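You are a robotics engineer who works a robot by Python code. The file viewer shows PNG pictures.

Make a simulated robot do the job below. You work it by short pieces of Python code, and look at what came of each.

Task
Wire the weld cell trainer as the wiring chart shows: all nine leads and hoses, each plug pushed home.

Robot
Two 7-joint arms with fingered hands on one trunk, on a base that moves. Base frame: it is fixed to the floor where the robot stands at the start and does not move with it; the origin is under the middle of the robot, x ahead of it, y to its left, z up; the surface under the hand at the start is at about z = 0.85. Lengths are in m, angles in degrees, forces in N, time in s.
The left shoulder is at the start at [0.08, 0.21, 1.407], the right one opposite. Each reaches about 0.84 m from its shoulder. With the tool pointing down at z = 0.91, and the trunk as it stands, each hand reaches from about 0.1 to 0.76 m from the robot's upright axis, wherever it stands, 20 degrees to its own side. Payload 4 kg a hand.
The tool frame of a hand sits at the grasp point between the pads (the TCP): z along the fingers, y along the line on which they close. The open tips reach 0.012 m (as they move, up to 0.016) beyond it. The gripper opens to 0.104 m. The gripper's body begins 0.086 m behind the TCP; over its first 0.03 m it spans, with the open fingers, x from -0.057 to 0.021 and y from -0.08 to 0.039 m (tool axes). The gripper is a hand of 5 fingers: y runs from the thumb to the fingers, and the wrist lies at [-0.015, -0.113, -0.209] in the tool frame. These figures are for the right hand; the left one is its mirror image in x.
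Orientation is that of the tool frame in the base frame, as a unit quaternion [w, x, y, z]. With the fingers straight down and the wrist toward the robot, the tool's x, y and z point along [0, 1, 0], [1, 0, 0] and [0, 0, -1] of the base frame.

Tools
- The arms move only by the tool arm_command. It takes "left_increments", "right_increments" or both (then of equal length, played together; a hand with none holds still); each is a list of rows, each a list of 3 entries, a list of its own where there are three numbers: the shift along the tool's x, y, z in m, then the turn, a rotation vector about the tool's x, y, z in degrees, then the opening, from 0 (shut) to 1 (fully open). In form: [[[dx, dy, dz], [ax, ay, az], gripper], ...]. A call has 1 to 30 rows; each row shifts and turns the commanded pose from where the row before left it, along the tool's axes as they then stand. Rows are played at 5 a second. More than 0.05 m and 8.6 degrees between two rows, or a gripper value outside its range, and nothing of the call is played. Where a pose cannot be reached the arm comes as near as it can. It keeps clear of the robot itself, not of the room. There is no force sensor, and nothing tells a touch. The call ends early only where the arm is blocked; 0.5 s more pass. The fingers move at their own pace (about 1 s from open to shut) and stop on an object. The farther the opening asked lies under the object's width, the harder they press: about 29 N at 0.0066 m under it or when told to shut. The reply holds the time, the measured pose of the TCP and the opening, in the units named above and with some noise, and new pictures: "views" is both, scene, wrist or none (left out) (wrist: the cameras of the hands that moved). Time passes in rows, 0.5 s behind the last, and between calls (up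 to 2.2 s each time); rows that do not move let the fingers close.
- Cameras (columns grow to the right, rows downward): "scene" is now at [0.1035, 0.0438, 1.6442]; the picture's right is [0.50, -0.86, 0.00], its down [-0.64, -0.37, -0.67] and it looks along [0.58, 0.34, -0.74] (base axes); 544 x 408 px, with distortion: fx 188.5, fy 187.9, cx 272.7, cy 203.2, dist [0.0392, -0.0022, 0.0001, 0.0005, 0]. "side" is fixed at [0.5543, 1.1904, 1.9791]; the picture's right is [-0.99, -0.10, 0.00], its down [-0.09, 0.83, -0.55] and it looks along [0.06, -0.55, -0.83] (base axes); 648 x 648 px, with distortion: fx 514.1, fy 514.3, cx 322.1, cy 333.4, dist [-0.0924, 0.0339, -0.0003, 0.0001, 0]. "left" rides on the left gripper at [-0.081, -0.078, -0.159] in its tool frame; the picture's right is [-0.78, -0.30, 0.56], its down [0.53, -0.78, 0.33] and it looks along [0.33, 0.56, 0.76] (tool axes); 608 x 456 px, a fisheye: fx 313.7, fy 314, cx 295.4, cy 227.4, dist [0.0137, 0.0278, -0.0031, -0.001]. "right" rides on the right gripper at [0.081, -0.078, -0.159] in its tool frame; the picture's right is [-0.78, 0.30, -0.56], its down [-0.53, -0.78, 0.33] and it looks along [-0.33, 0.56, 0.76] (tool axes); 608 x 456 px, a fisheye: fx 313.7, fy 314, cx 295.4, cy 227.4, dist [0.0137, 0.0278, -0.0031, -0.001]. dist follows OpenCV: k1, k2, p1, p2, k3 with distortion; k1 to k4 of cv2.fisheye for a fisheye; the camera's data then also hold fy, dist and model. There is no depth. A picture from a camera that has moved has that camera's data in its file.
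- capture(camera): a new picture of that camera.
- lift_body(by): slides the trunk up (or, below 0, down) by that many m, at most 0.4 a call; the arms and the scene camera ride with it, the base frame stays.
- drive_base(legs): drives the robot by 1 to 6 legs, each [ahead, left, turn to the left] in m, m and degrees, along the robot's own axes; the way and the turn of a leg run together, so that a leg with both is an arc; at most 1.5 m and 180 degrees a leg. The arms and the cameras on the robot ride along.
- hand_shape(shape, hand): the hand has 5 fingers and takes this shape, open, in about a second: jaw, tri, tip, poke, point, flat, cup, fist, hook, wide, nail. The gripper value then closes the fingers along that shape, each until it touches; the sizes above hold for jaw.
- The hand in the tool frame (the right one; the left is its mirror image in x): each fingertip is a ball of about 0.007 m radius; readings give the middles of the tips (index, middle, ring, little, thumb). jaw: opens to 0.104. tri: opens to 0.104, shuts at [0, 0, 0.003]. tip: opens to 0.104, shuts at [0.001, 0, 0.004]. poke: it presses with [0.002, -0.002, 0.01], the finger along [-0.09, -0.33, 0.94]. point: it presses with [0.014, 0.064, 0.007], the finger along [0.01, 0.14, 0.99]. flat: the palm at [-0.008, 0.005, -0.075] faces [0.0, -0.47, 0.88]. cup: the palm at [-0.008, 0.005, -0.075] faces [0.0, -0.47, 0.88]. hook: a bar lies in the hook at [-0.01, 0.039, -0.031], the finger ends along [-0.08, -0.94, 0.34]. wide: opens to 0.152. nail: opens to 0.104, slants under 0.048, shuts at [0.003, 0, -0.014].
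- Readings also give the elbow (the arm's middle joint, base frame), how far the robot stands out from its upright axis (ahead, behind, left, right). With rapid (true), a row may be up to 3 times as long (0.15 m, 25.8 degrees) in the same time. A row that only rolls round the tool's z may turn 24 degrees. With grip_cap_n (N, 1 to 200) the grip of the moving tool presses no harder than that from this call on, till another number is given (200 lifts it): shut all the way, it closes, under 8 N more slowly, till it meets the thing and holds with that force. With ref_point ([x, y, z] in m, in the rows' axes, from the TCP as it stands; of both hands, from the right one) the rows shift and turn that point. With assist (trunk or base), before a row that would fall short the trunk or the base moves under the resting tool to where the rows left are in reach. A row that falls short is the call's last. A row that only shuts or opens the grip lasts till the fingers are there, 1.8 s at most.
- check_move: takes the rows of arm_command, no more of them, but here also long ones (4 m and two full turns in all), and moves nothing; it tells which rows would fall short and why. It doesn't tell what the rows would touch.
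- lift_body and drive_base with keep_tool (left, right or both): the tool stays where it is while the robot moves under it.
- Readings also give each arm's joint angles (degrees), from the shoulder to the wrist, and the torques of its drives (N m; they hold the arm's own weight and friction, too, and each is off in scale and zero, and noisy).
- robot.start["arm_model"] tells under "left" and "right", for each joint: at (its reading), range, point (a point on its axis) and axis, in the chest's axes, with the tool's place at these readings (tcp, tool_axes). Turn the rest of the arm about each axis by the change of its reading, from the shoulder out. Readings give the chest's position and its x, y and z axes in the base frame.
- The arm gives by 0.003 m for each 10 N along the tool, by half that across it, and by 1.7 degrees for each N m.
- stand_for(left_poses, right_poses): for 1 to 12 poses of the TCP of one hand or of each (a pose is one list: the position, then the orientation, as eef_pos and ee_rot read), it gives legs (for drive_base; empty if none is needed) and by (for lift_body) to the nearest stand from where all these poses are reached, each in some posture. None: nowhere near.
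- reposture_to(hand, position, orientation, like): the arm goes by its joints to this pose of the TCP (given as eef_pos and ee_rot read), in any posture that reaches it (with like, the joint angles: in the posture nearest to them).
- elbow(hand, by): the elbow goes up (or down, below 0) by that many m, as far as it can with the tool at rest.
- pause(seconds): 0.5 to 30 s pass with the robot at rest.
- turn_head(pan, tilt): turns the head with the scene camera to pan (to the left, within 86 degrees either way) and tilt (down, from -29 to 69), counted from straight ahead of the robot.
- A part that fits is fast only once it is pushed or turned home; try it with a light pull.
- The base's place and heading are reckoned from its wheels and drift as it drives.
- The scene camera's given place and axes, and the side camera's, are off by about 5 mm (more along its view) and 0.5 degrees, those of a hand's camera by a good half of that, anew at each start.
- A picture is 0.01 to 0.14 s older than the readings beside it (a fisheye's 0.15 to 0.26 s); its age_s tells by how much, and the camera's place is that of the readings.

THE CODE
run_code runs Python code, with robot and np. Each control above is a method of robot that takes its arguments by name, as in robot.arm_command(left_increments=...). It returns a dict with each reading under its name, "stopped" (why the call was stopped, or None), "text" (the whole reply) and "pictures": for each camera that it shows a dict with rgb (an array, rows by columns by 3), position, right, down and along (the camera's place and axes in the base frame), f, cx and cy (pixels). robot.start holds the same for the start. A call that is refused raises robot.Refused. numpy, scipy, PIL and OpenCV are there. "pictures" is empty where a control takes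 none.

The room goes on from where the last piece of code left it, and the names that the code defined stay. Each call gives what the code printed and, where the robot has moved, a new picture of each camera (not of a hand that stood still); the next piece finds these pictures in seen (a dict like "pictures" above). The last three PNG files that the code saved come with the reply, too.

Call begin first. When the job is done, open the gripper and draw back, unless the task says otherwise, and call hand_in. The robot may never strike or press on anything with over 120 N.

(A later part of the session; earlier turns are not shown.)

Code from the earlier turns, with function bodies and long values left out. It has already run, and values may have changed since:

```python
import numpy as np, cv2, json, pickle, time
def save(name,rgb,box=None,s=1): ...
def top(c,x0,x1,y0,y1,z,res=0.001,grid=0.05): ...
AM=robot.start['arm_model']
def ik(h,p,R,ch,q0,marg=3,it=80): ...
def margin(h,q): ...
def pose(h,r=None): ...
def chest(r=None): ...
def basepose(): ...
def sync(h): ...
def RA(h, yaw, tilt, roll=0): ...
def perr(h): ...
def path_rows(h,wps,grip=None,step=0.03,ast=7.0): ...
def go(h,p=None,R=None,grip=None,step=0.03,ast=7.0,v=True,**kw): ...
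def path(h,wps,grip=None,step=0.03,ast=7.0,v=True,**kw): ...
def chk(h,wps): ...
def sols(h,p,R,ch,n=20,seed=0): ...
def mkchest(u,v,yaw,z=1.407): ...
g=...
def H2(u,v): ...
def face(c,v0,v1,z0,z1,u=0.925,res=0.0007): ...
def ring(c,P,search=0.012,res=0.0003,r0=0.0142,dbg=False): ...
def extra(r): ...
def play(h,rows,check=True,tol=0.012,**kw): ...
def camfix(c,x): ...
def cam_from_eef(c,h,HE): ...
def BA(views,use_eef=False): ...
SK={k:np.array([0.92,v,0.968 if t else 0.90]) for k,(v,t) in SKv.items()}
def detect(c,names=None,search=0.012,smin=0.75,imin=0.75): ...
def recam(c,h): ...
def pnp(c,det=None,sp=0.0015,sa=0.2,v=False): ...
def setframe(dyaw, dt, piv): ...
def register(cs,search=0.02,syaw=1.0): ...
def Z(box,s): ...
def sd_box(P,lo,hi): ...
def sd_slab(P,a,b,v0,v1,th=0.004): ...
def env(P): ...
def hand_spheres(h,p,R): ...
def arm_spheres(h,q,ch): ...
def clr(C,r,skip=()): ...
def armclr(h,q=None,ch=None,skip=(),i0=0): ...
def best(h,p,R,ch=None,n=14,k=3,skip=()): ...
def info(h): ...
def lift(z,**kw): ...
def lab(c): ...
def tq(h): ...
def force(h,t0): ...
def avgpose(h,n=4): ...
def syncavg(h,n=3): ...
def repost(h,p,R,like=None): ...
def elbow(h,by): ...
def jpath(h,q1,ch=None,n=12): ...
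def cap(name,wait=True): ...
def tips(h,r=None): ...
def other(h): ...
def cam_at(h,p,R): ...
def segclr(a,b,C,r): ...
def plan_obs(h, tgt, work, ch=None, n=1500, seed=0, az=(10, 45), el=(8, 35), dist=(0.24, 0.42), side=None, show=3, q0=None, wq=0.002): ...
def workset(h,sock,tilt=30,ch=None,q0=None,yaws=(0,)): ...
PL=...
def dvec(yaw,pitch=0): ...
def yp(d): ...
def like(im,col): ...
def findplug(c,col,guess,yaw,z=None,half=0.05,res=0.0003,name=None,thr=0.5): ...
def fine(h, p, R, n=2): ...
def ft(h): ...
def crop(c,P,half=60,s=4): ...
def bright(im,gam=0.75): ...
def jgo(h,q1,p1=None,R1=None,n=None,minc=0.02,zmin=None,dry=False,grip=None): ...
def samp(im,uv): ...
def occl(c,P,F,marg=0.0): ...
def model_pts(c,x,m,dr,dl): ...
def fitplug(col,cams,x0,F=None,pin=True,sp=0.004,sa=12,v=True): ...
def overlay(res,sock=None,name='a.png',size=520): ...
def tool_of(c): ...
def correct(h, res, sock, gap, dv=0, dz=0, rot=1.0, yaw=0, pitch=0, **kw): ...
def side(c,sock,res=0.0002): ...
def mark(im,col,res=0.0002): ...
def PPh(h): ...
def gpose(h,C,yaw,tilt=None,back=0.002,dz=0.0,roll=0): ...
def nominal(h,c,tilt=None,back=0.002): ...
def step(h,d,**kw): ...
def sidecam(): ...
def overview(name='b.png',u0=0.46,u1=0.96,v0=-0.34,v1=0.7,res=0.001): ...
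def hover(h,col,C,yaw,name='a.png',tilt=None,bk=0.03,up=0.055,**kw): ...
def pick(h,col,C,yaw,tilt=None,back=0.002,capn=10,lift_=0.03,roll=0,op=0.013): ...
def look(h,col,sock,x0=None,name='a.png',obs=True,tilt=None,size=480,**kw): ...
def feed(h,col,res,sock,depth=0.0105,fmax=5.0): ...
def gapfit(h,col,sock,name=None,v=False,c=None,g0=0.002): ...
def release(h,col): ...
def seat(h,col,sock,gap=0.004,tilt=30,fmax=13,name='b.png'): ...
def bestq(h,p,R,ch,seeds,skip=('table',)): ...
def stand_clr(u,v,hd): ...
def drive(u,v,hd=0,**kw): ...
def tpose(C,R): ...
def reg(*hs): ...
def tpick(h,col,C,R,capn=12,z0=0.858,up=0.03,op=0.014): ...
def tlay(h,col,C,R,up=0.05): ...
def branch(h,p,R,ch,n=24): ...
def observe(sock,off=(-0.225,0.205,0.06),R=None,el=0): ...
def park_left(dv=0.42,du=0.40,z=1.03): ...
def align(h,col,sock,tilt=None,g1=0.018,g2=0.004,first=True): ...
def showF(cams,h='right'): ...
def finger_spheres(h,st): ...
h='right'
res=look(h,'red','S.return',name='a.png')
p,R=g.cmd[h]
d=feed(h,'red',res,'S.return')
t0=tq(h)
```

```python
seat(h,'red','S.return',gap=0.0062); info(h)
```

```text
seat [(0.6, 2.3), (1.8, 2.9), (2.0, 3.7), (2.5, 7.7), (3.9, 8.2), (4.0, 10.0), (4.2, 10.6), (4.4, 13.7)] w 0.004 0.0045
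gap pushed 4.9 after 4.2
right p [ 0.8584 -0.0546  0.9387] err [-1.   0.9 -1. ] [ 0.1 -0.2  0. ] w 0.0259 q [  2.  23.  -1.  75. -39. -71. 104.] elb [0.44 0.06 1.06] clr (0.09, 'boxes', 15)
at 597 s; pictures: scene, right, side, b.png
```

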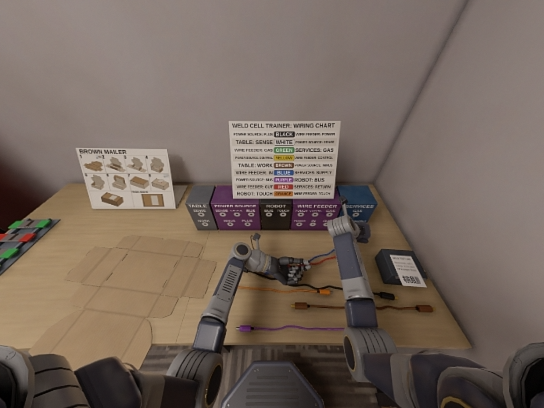

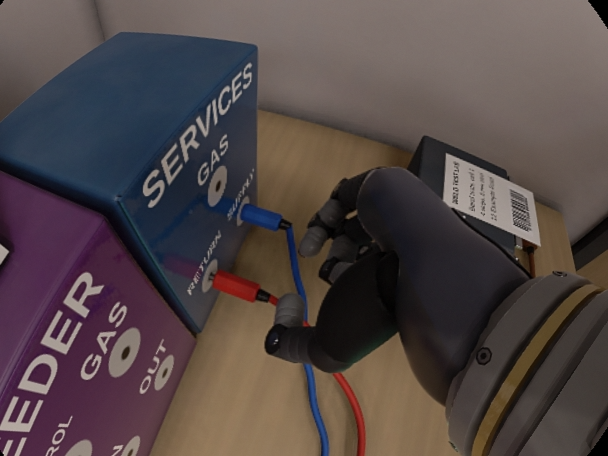

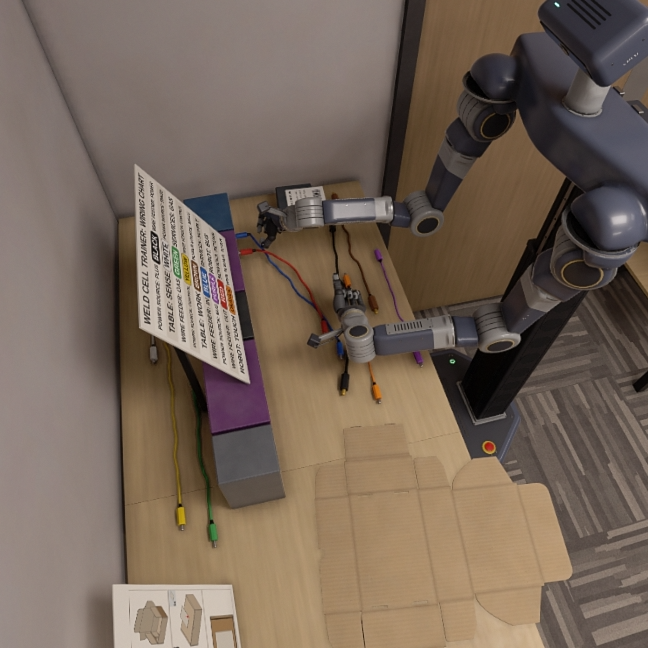

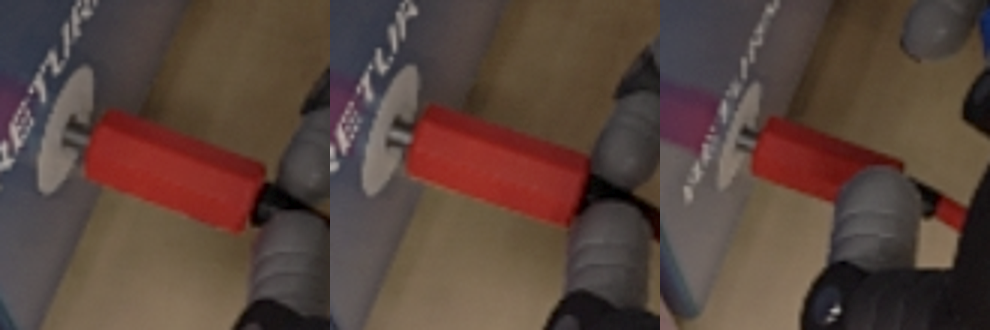

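```python
src='''
def seat(h,col,sock,gap=0.004,tilt=30,fmax=24,name='b.png',capn=14,dz=-0.0008,nmax=20,rel=0.0085,w=0.03):
    m=PL[col]; S=SK[sock]; P=S+[-(m['L']+gap+rel),0,dz]-g.off*0.7
    go(h,grip=(2*m['r']+0.010)/0.104,v=False)
    fine(h,*gpose(h,P+[-0.004,0,0.018],0,tilt,0)); go(h,*gpose(h,P,0,tilt,0),step=0.006,v=False)
    go(h,grip=w,grip_cap_n=capn,v=False); t0=tq(h); p0=pose(h)[0]; out=[]; w0=ft(h)[0]; ims=[]; extra_=0
    c=pnp(cap(h)); ims.append(bright(crop(c,S-[0.022,0,0],55,3)[0])); gl=gap*1000
    for i in range(nmax):
        step(h,[0.002,0,0],check=False,tol=0.04); F=force(h,t0); du=pose(h)[0][0]-p0[0]; o=[round(float(du)*1000,1),round(float(F[0]),1)]
        if F[0]>9 or du>gap:
            gl,res=gapfit(h,col,sock,g0=max(0.0005,min(gl/1000,gap)-0.001)); o.append(gl)
        out.append(tuple(o))
        if gl<1.3 and F[0]>11: extra_+=1
        if F[0]>fmax or du>gap+0.014 or extra_>=2: break
    print('seat',out,'w',w0,ft(h)[0]); gp,res=gapfit(h,col,sock,g0=max(0.0005,gl/1000)); ims.append(bright(crop(res['cams'][0],S-[0.022,0,0],55,3)[0]))
    step(h,[-max(0,0.002*(i+1)-du-0.001),0,0],check=False,tol=0.04,step=0.004)
    go(h,grip=(2*m['r']+0.010)/0.104,v=False); step(h,[-0.003,0,0.025]); step(h,[0.012,0,0.012]); syncavg(h,2)
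    gp2,res=gapfit(h,col,sock,g0=max(0.0005,gp/1000)); ims.append(bright(crop(res['cams'][0],S-[0.022,0,0],55,3)[0])); print('gap pushed',gp,'after',gp2)
    step(h,[-0.03,0,0.015]); save(name,np.hstack(ims)); return gp2
'''
open('lib21.py','w').write(src); exec(src)
seat(h,'red','S.return',gap=0.0042); info(h)
```

```text
seat [(0.5, 3.3), (0.7, 3.7), (1.4, 7.2), (1.8, 8.5), (2.1, 9.0), (1.6, 12.0, 4.6), (1.9, 12.8, 4.5), (2.8, 15.1, 4.4), (3.3, 16.8, 4.4), (3.5, 18.9, 4.3), (3.8, 21.6, 0.5), (7.0, 20.4, 0.5)] w 0.0025 0.0048
gap pushed 0.5 after 1.0
right p [ 0.8652 -0.0534  0.9365] err [-0.6  2.4 -0.8] [-0.   0.1  0.1] w 0.0265 q [  1.  25.  -0.  72. -40. -72. 104.] elb [0.45 0.06 1.06] clr (0.081, 'boxes', 15)
at 621 s; pictures: scene, right, side, b.png
```

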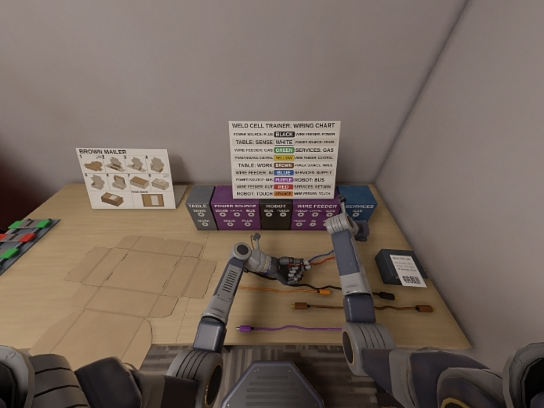

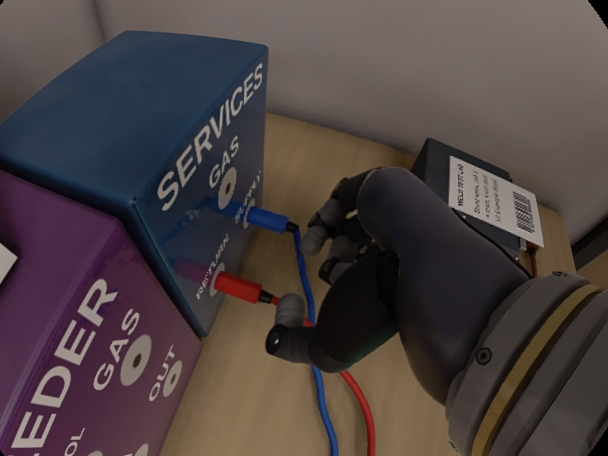

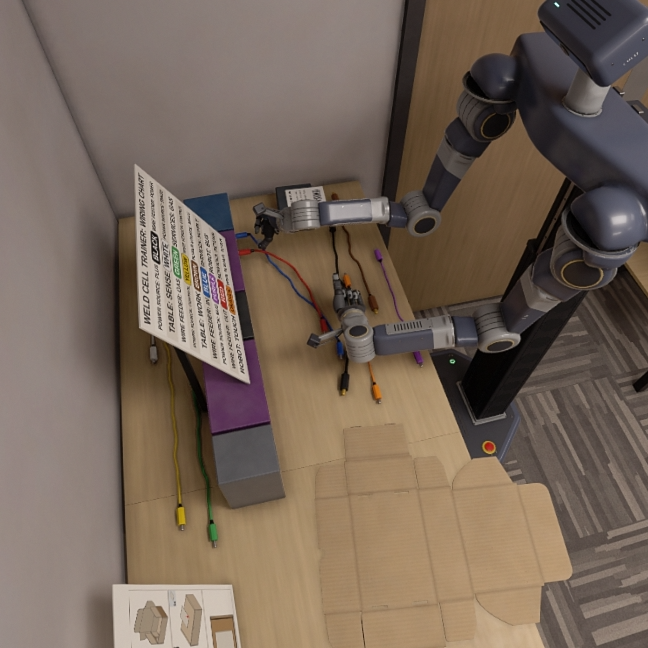

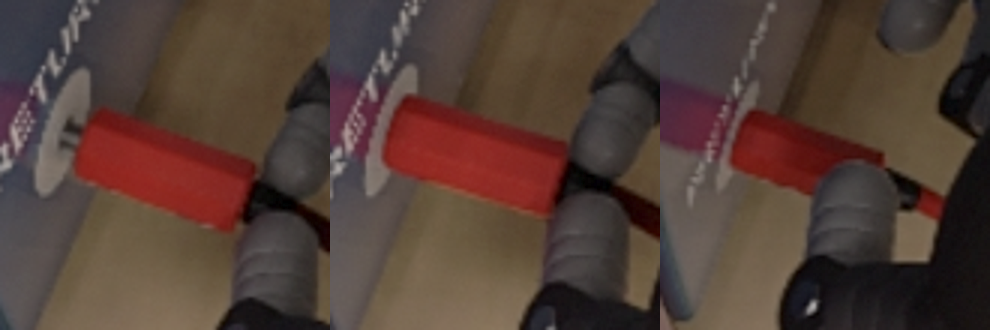

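```python
go(h,g.cmd[h][0]+[-0.05,0,0.05]); park_left(); c=overview('b.png')
```

```text
right p [ 0.8146 -0.0536  0.9869] err [-1.2  2.2 -0.4] [-0.   0.1  0.1] w 0.0265 q [  0.  18.   0.  90. -38. -81.  97.] elb [0.42 0.06 1.05] clr (0.145, 'table', 23)
way: clearance (0.099, 'boxes', 15) to other arm 0.138 lowest 1.016
left p [0.6647 0.691  1.0294] err [ 1.2 -1.7 -0.6] [ 0.1 -0.2 -0.2] w 0.0087 q [ 21.  17.  31. 110.  18. -97. -23.] elb [0.41 0.5  1.05] clr (0.146, 'table', 23)
at 628 s; pictures: scene, right, left, side, b.png
```

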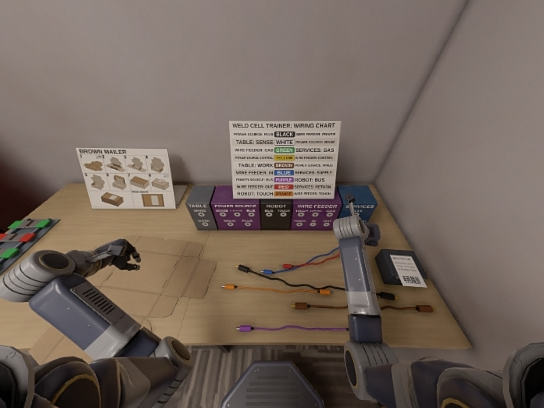

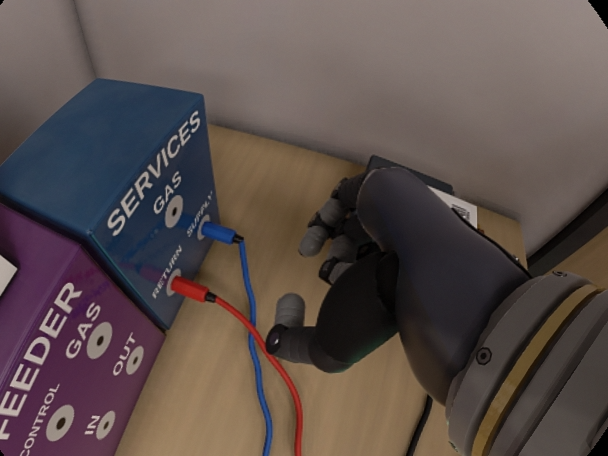

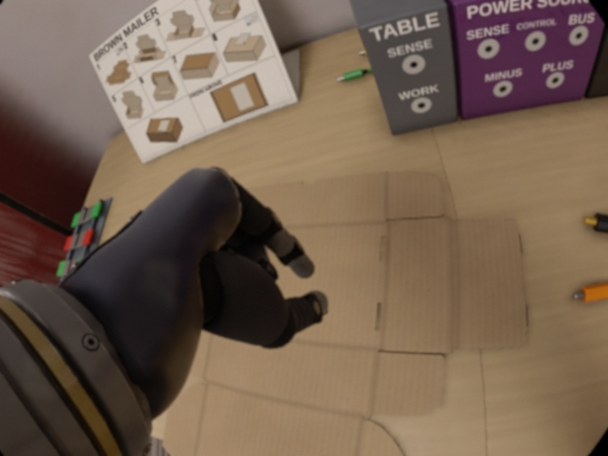

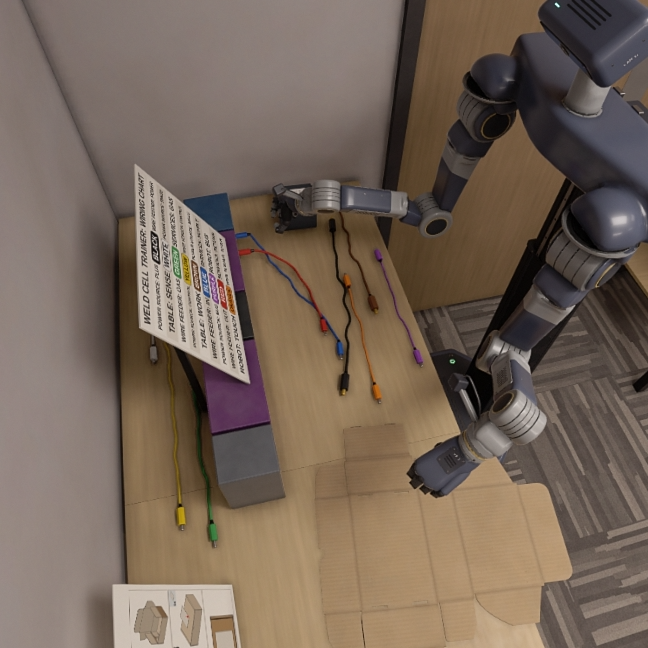

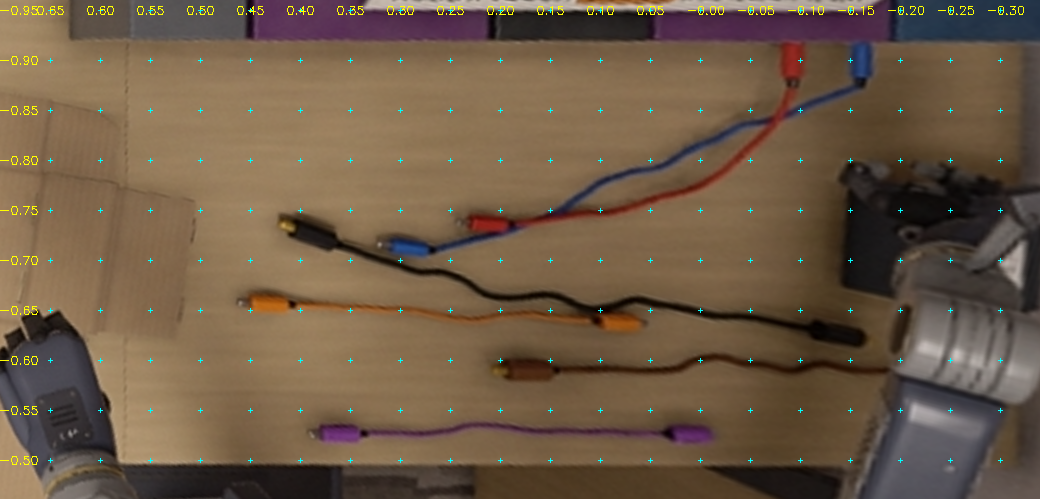

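```python
p,R=gpose(h,[0.736,0.212,0.858],88,22,0.03,0.06)
best(h,p,R)
go(h,[0.76,0.05,1.0],RA(h,40,25))
fp=hover(h,'red',[0.736,0.212],88)
c=pnp(cap(h)); save('b.png',top(c,0.66,0.86,0.05,0.35,0.856,0.0004))
```

```text
m 50 [-54.   0.  47.  97.  14. -57.  12.] elb [0.33 0.06 1.04] arm (0.164, 'table', 25) hand (0.062, 'table', 3)
   m 50 [  7.   0. -14.  97.  14. -57.  13.] elb [0.33 0.06 1.04] arm (0.164, 'table', 25) hand (0.062, 'table', 3)
   m 50 [ 32.   0. -38.  97.  14. -57.  13.] elb [0.33 0.06 1.04] arm (0.164, 'table', 25) hand (0.062, 'table', 3)
right p [0.7602 0.0501 1.0001] err [0.2 0.1 0.1] [ 0.2  0.  -0. ] w 0.0265 q [  1.   4.  -2. 111. -15. -74.  59.] elb [0.34 0.06 1.04] clr (0.171, 'table', 23)
right p [0.7366 0.1851 0.8993] err [0.6 0.7 0.3] [ 0.  -0.1  0.3] w 0.0282 q [ -2.  -0.  -5.  96.  15. -56.  12.] elb [0.32 0.06 1.04] clr (0.119, 'table', 12)
pnp n 12 rms 0.044 dp mm [-1.7  1.2  0.3] da [0.02 0.   0.1 ]
red at [0.7372 0.2127 0.8574] yaw 86.8 len 36.0 wid 16.7
at 633 s; pictures: scene, right, side, a.png, b.png
```

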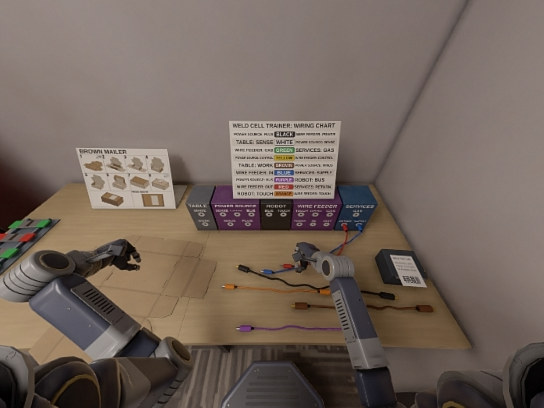

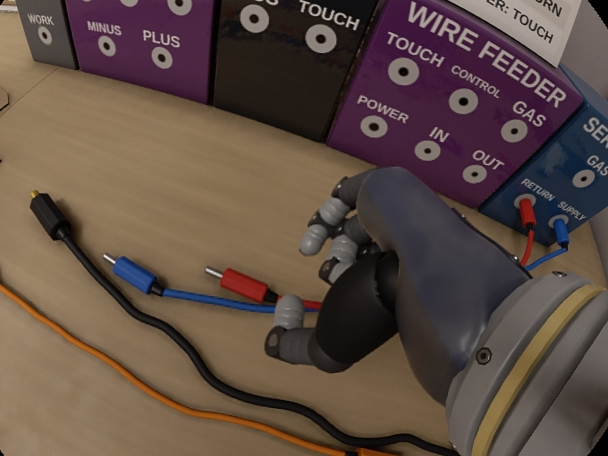

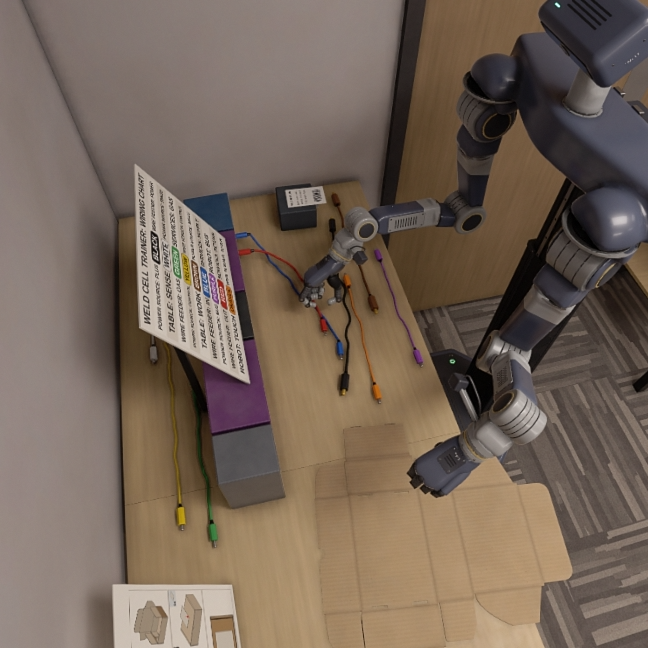

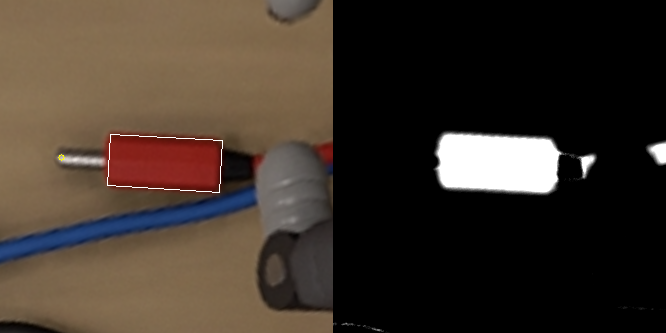

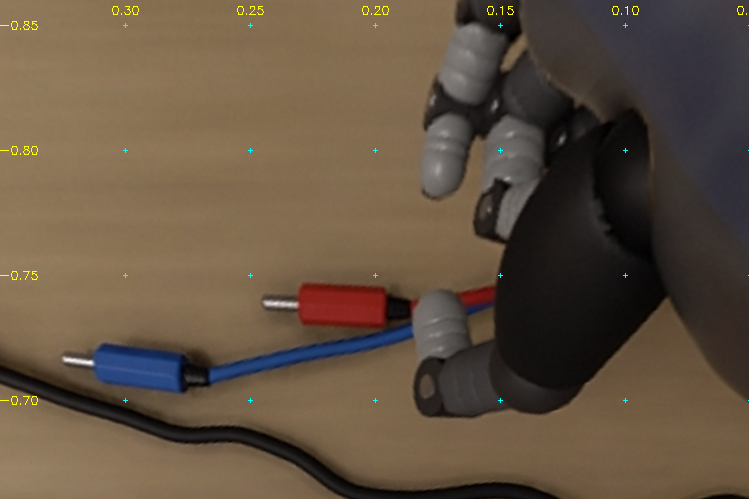

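```python
src='''
def tipz_to(h,z,stp=0.005):
    dz=z-tips(h)[4,2]; step(h,[0,0,dz],step=stp)
'''
open('lib22.py','w').write(src); exec(src)
C,yaw=fp
fine(h,*gpose(h,C,yaw,22,0.002,0.025)); print(tips(h)[[0,4]])
t0=tq(h); tipz_to(h,0.8660); print(tips(h)[[0,4]],force(h,t0).round(1))
go(h,g.cmd[h][0]+[0.062,0.0,0],step=0.006); print(tips(h)[[0,4]],force(h,t0).round(1))
c=pnp(cap(h)); save('b.png',top(c,0.68,0.88,0.07,0.35,0.856,0.0004))
```

```text
[[0.7613 0.2079 0.8818]
 [0.7164 0.2102 0.8825]]
[[0.7618 0.2088 0.8656]
 [0.717  0.211  0.8663]] [-0.6  0.   0.7]
right p [0.8011 0.2145 0.8523] err [0.8 1.5 0.3] [-0.   0.1 -0.1] w 0.0283 q [ -4.  12.  -7.  75.  12. -45.  18.] elb [0.39 0.07 1.04] clr (0.074, 'table', 12)
[[0.8232 0.2097 0.8664]
 [0.7783 0.2119 0.8671]] [-0.3 -1.   1.8]
at 639 s; pictures: scene, right, side, b.png
```

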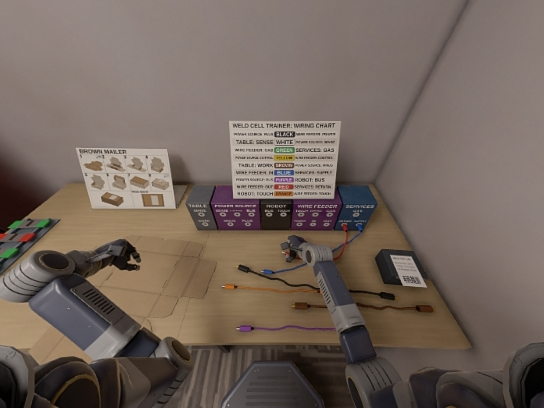

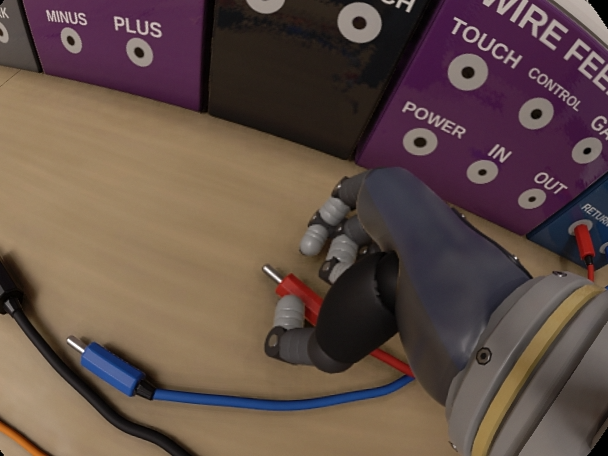

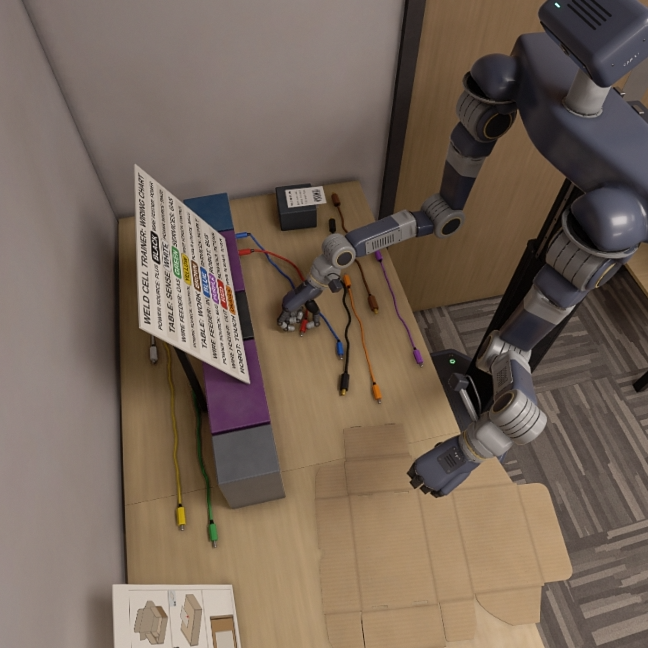

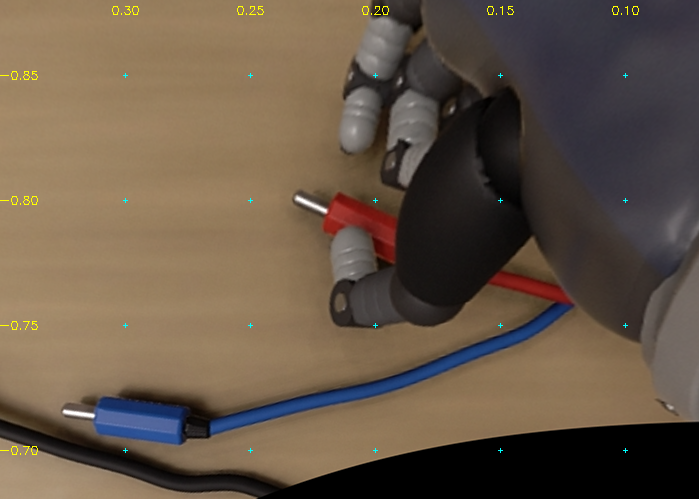

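```python
step(h,[0.003,0,0.02],step=0.005)
fp=hover(h,'red',[0.787,0.202],68)
```

```text
right p [0.7781 0.1771 0.8994] err [0.5 1.  0.4] [-0.  -0.2 -0.3] w 0.0283 q [ -8.   4.  -6.  91.  -8. -54.  46.] elb [0.35 0.06 1.04] clr (0.12, 'table', 12)
pnp n 11 rms 0.06 dp mm [-1.1  0.6  0.8] da [ 0.13  0.01 -0.06]
red at [0.774  0.2071 0.8574] yaw 76.4 len 36.4 wid 16.4
at 642 s; pictures: scene, right, side, a.png
```

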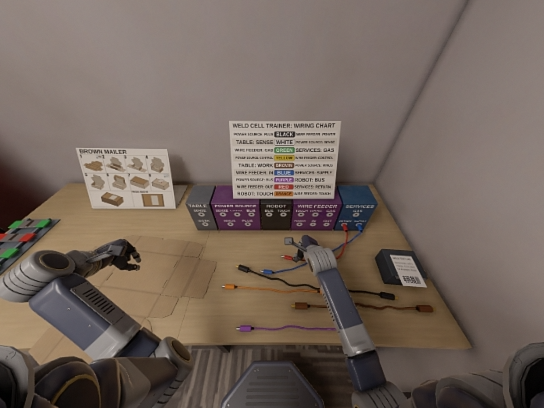

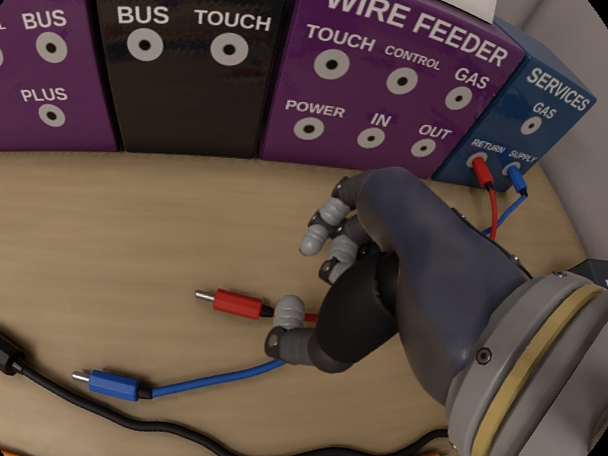

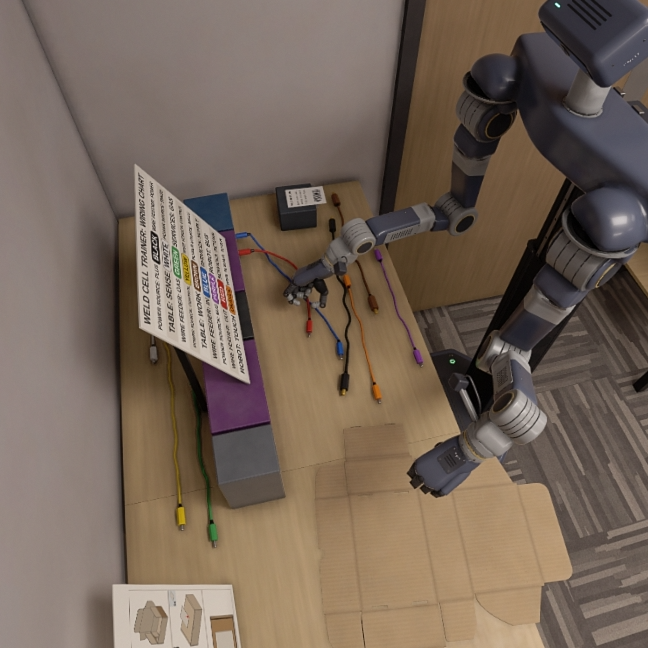

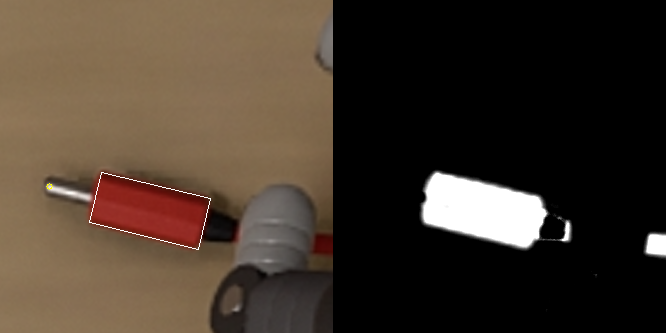

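```python
C,yaw=fp
pick(h,'red',C,yaw,tilt=24,back=0.005)
c=pnp(cap(h)); r_=fitplug('red',[c],nominal(h,c,24,0.005),finger_spheres(h,c['st'])); overlay(r_,None,'a.png')
```

```text
dz 0.001 tips z [0.8581 0.8587] F [ 2.8  1.9 -3.8]
held (0.0076, [0.003, 0.0097, -0.0126], [0.003, -0.0139, -0.0145])
right p [0.7733 0.2034 0.8757] err [-1.8 -1.1  2.1] [0.1 0.  0. ] w 0.0074 q [ -7.   4.  -6.  86.   2. -47.  35.] elb [0.34 0.06 1.04] clr (0.093, 'table', 12)
lifted (0.0074, [0.003, 0.0097, -0.0126], [0.003, -0.0139, -0.0145])
fit C [0.7712 0.2088 0.8882] yaw 80.0 pitch 5.8 sd [1.3 0.5 3. ] [2.7 5.7] n [(28, 4)] dr,dl [-0.1 -0.3] rms 0.37
at 652 s; pictures: scene, right, side, a.png
```

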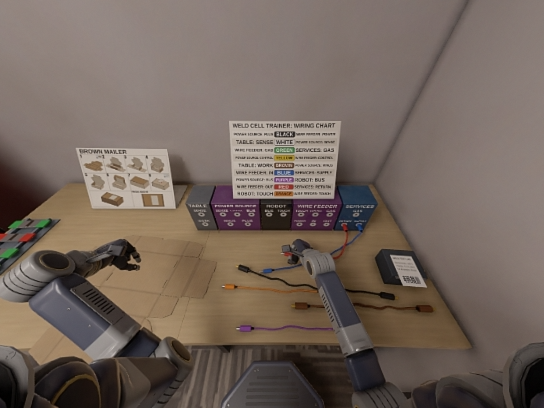

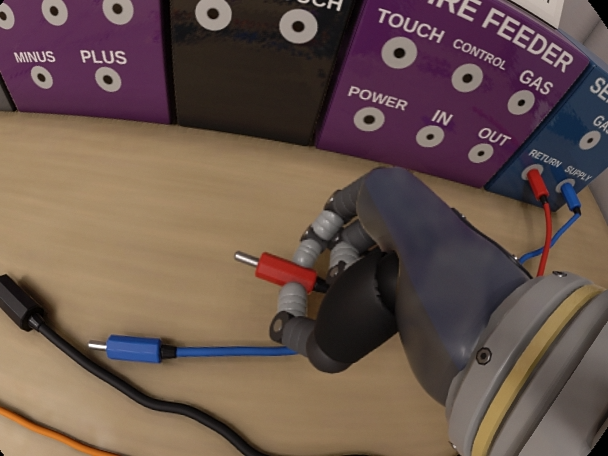

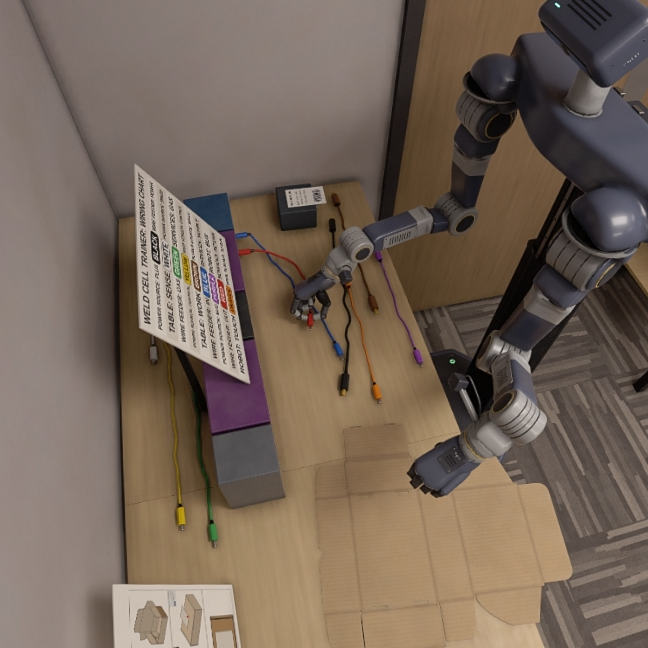

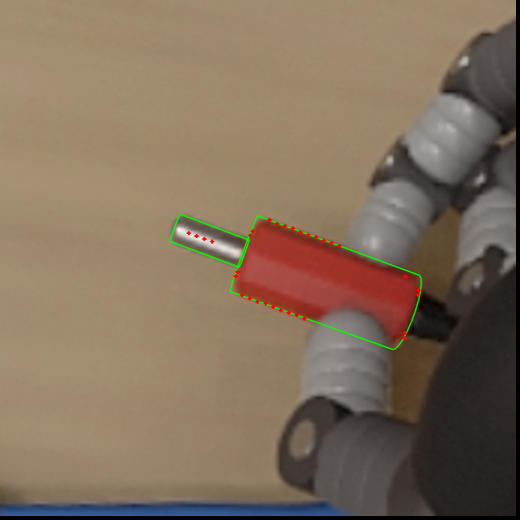

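```python
print(AM['right']['range'])
for bv in [0.273,0.32,0.36,0.40]:
    ch=mkchest(0.2635,bv,0,1.34); 
    for tilt,du in [(24,-0.066),(18,-0.015),(30,-0.04)]:
        p,R=gpose(h,SK['W.out']+[du,0,0],0,tilt,0); q,e=ik(h,p,R,ch,[2,30,0,60,-36,-72,96]); print(bv,tilt,q.round(0),round(e,4),round(margin(h,q)))
print(chest()[0],basepose())
```

```text
[[-107.0, 107.0], [-66.0, 124.0], [-147.0, 147.0], [2.0, 147.0], [-164.0, 164.0], [-115.0, 115.0], [-172.0, 172.0]]
0.273 24 [ -9.  28.  -3.  59. -41. -76. 116.] 0.0 39
0.273 18 [ -8.  44.  -2.  37. -40. -75. 115.] 0.0001 35
0.273 30 [ -8.  30.  -3.  54. -44. -70. 122.] 0.0001 45
0.32 24 [ -3.  27.  -1.  61. -41. -72. 110.] 0.0001 43
0.32 18 [ -3.  42.  -1.  39. -40. -72. 110.] 0.0 37
0.32 30 [ -3.  29.  -2.  56. -43. -66. 117.] 0.0 49
0.36 24 [  1.  27.  -0.  61. -40. -69. 105.] 0.0001 46
0.36 18 [  1.  42.  -0.  39. -40. -69. 106.] 0.0 37
0.36 30 [  2.  28.  -1.  57. -42. -62. 112.] 0.0 53
0.4 24 [  6.  27.   1.  60. -39. -65. 101.] 0.0001 50
0.4 18 [  6.  43.   1.  38. -40. -65. 102.] 0.0001 36
0.4 30 [  6.  29.   1.  56. -41. -58. 107.] 0.0 54
[0.2651 0.275  1.3387] [ 0.2635  0.2728 -0.0044]
at 652 s; pictures: none, as the robot has not moved
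```

```python
wps=[gpose(h,[0.80,0.16,0.915],45,24,0),gpose(h,[0.828,0.09,0.915],15,24,0),gpose(h,SK['W.out']+[-0.070,0,0],0,24,0)]
path(h,wps,step=0.012,ast=4); print(ft(h))
observe('W.out')
g.inhand=None
res=look(h,'red','W.out',tilt=24,x0=None)
```

```text
right p [0.8509 0.0228 0.8855] err [-2.  -2.2 -0.6] [0.2 0.4 0.2] w 0.0074 q [ -8.  26.  -3.  63. -40. -77. 114.] elb [0.45 0.08 1.06] clr (0.043, 'boxes', 15)
(0.0074, [0.003, 0.0097, -0.0126], [0.003, -0.0139, -0.0145])
way: clearance (0.048, 'table', 1) to other arm 0.072 lowest 0.96
left p [0.6935 0.2305 0.9598] err [-1.5 -0.5 -0.2] [-0.3 -0.  -0.2] w 0.0087 q [-27.  16.  31.  67.  59. -95.  87.] elb [0.4  0.45 1.05] clr (0.084, 'table', 12)
fit C [0.8557 0.0245 0.8983] yaw 2.2 pitch 4.6 sd [0.1 0.2 0.3] [1.  2.1] n [(27, 5), (19, 0)] dr,dl [-0.  -0.1 -0.6 -0.8] rms 0.39
  tip-socket mm [-33.3  -0.3   0.8] in hand [ 5.2 -0.8  5. ] [ 0.944 -0.031  0.328] w 0.0074 rings [6, 4]
at 662 s; pictures: scene, right, left, side, a.png
```

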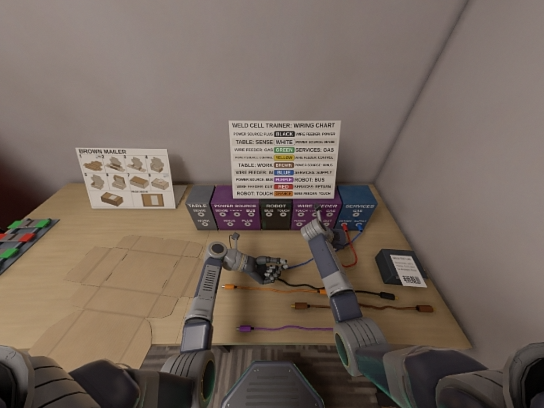

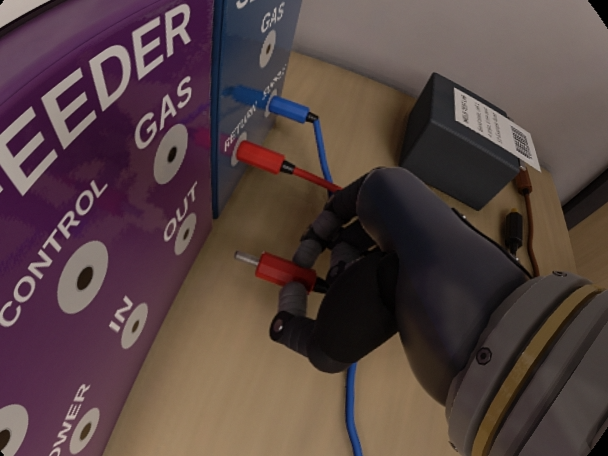

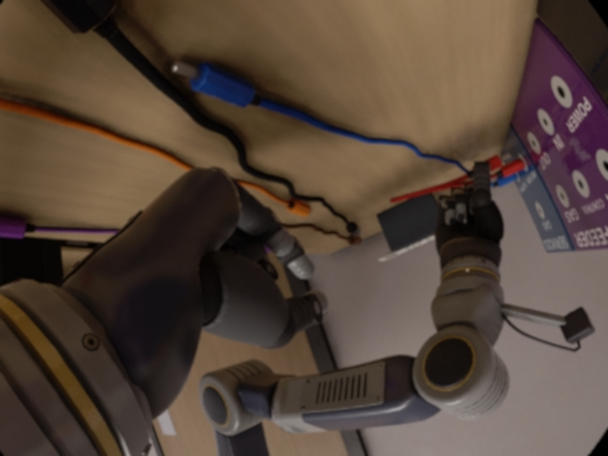

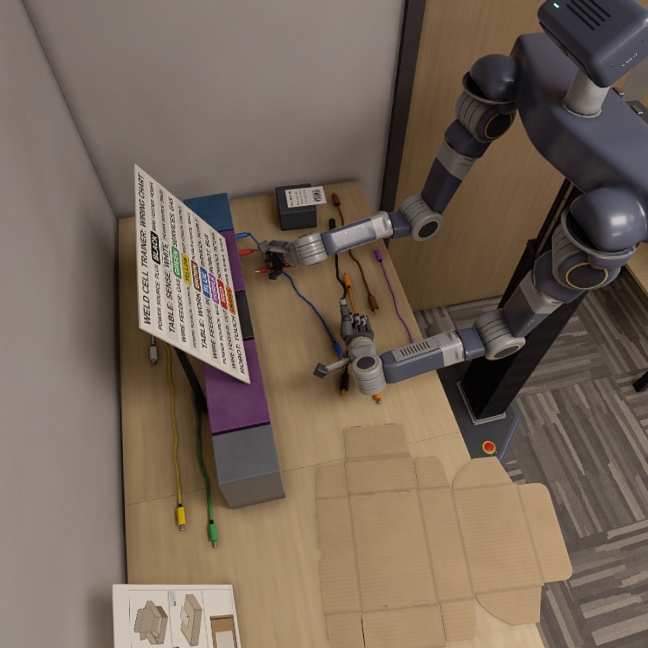

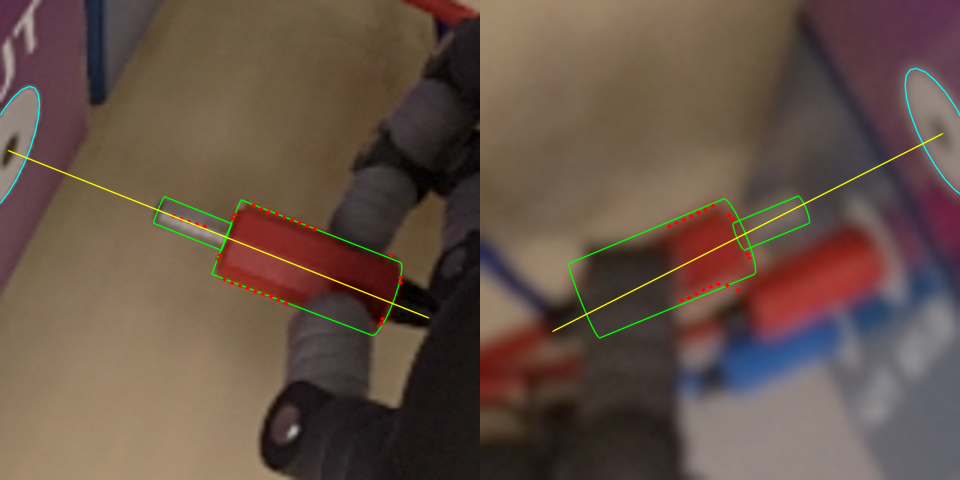

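```python
correct(h,res,'W.out',0.028,v=False); observe('W.out',el=12); res=look(h,'red','W.out',name='a.png')
correct(h,res,'W.out',0.004,rot=0.6,v=False); res=look(h,'red','W.out',name='b.png'); info(h)
```

```text
correct: turn 5.1 shift [4.3 1.6 2.1]
left p [0.6946 0.2135 1.0016] err [-0.4 -0.6  0.3] [-0.   0.1  0.1] w 0.0087 q [-30.  17.  27.  82.  49. -98. 104.] elb [0.4  0.44 1.04] clr (0.102, 'boxes', 15)
fit C [0.8617 0.0279 0.9008] yaw -2.5 pitch -5.4 sd [0.  0.2 0.4] [1.1 2.1] n [(28, 5), (18, 0)] dr,dl [-0.1  0.3 -0.6 -1. ] rms 0.3
  tip-socket mm [-27.4   0.6  -2.1] in hand [ 5.8 -1.3  4.2] [0.909 0.013 0.417] w 0.0074 rings [4, 5]
correct: turn 3.5 shift [24.  -1.5  0.1]
fit C [0.8835 0.0272 0.9007] yaw 0.5 pitch 0.9 sd [0.2 0.2 0.4] [1.1 2.2] n [(27, 3), (17, 0)] dr,dl [-0.3 -0.2 -0.2 -0.3] rms 0.35
  tip-socket mm [-5.4  1.4  1.2] in hand [ 5.5 -1.5  3.9] [ 0.931 -0.014  0.366] w 0.0074 rings [3, 5]
right p [0.88   0.0249 0.8879] err [-1.1 -0.3 -0.4] [0.3 0.3 0.3] w 0.0074 q [ -8.  33.  -3.  54. -40. -76. 115.] elb [0.49 0.08 1.08] clr (0.018, 'boxes', 15)
at 667 s; pictures: scene, right, left, side, a.png, b.png
```

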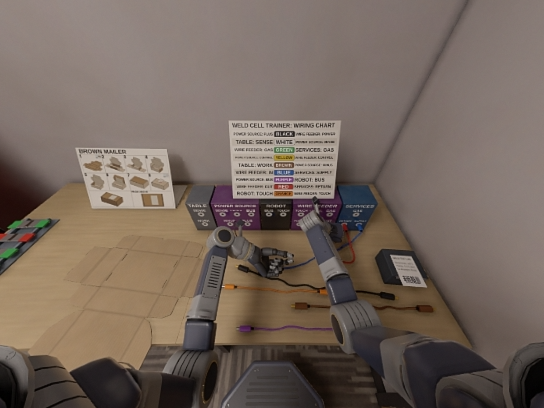

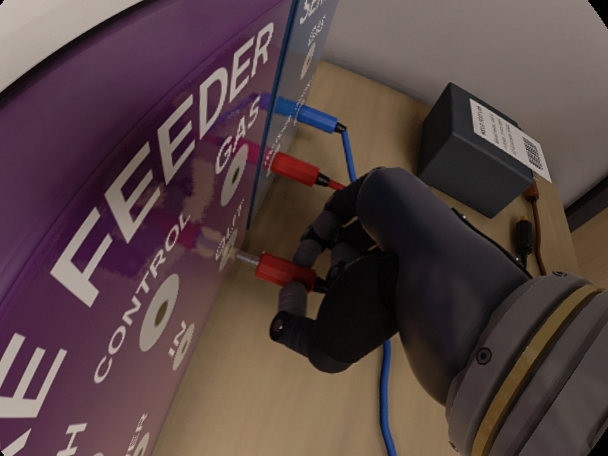

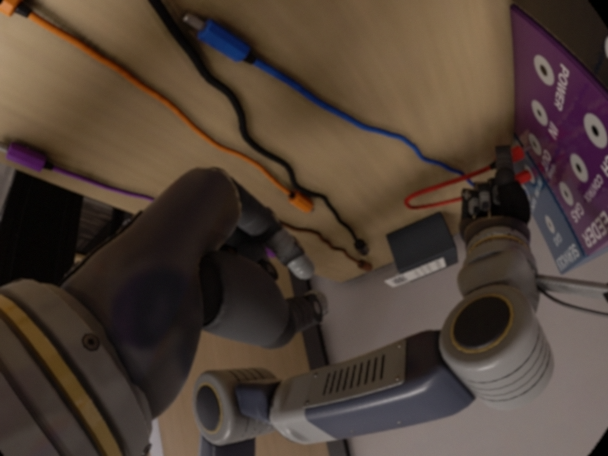

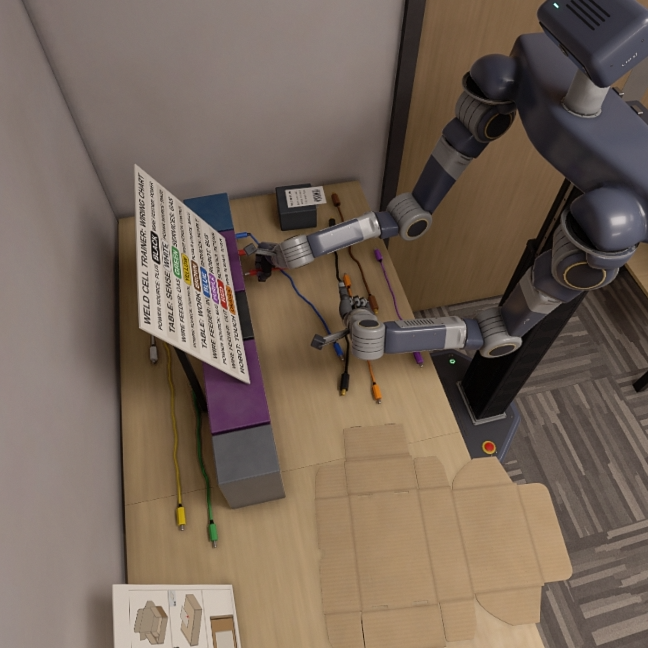

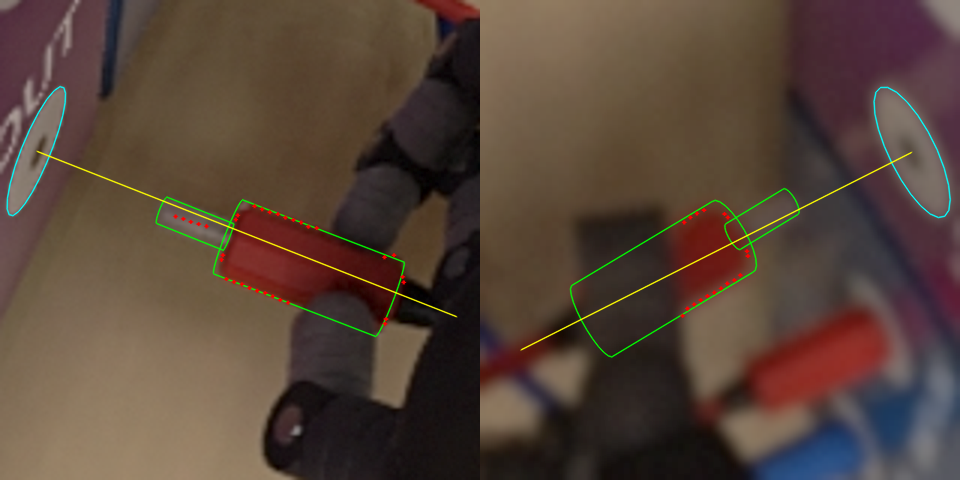

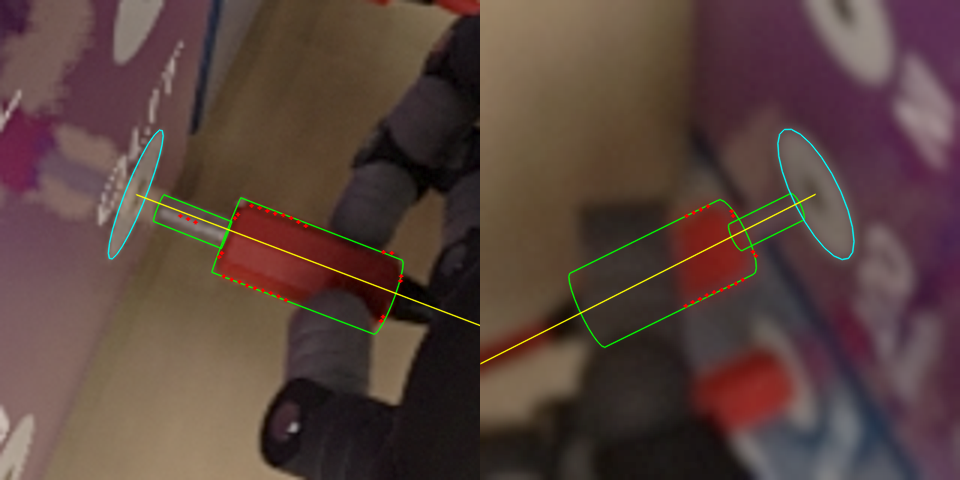

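```python
res['tip']=res['tip']-np.array([0,0.0003,0.0003])
d=feed(h,'red',res,'W.out',depth=0.0115); print(d)
res2=look(h,'red','W.out',name='a.png')
```

```text
feed need 16.4 [(3.5, -0.9), (5.5, -1.5), (8.1, -0.4), (8.7, 1.0), (9.3, 1.7), (12.9, 1.3), (14.5, 2.2), (15.4, 3.5), (16.8, 4.7)] 0.0075
0.011907632294232917
fit C [0.8972 0.0267 0.9009] yaw 2.7 pitch 2.1 sd [0.2 0.2 0.3] [1.  1.6] n [(26, 4), (20, 0)] dr,dl [-0.4 -0.5 -0.1 -0.6] rms 0.61
  tip-socket mm [8.2 2.1 2. ] in hand [ 4.3 -2.2  1.4] [ 0.937 -0.053  0.345] w 0.0075 rings [1, 5]
at 673 s; pictures: scene, right, side, a.png
```

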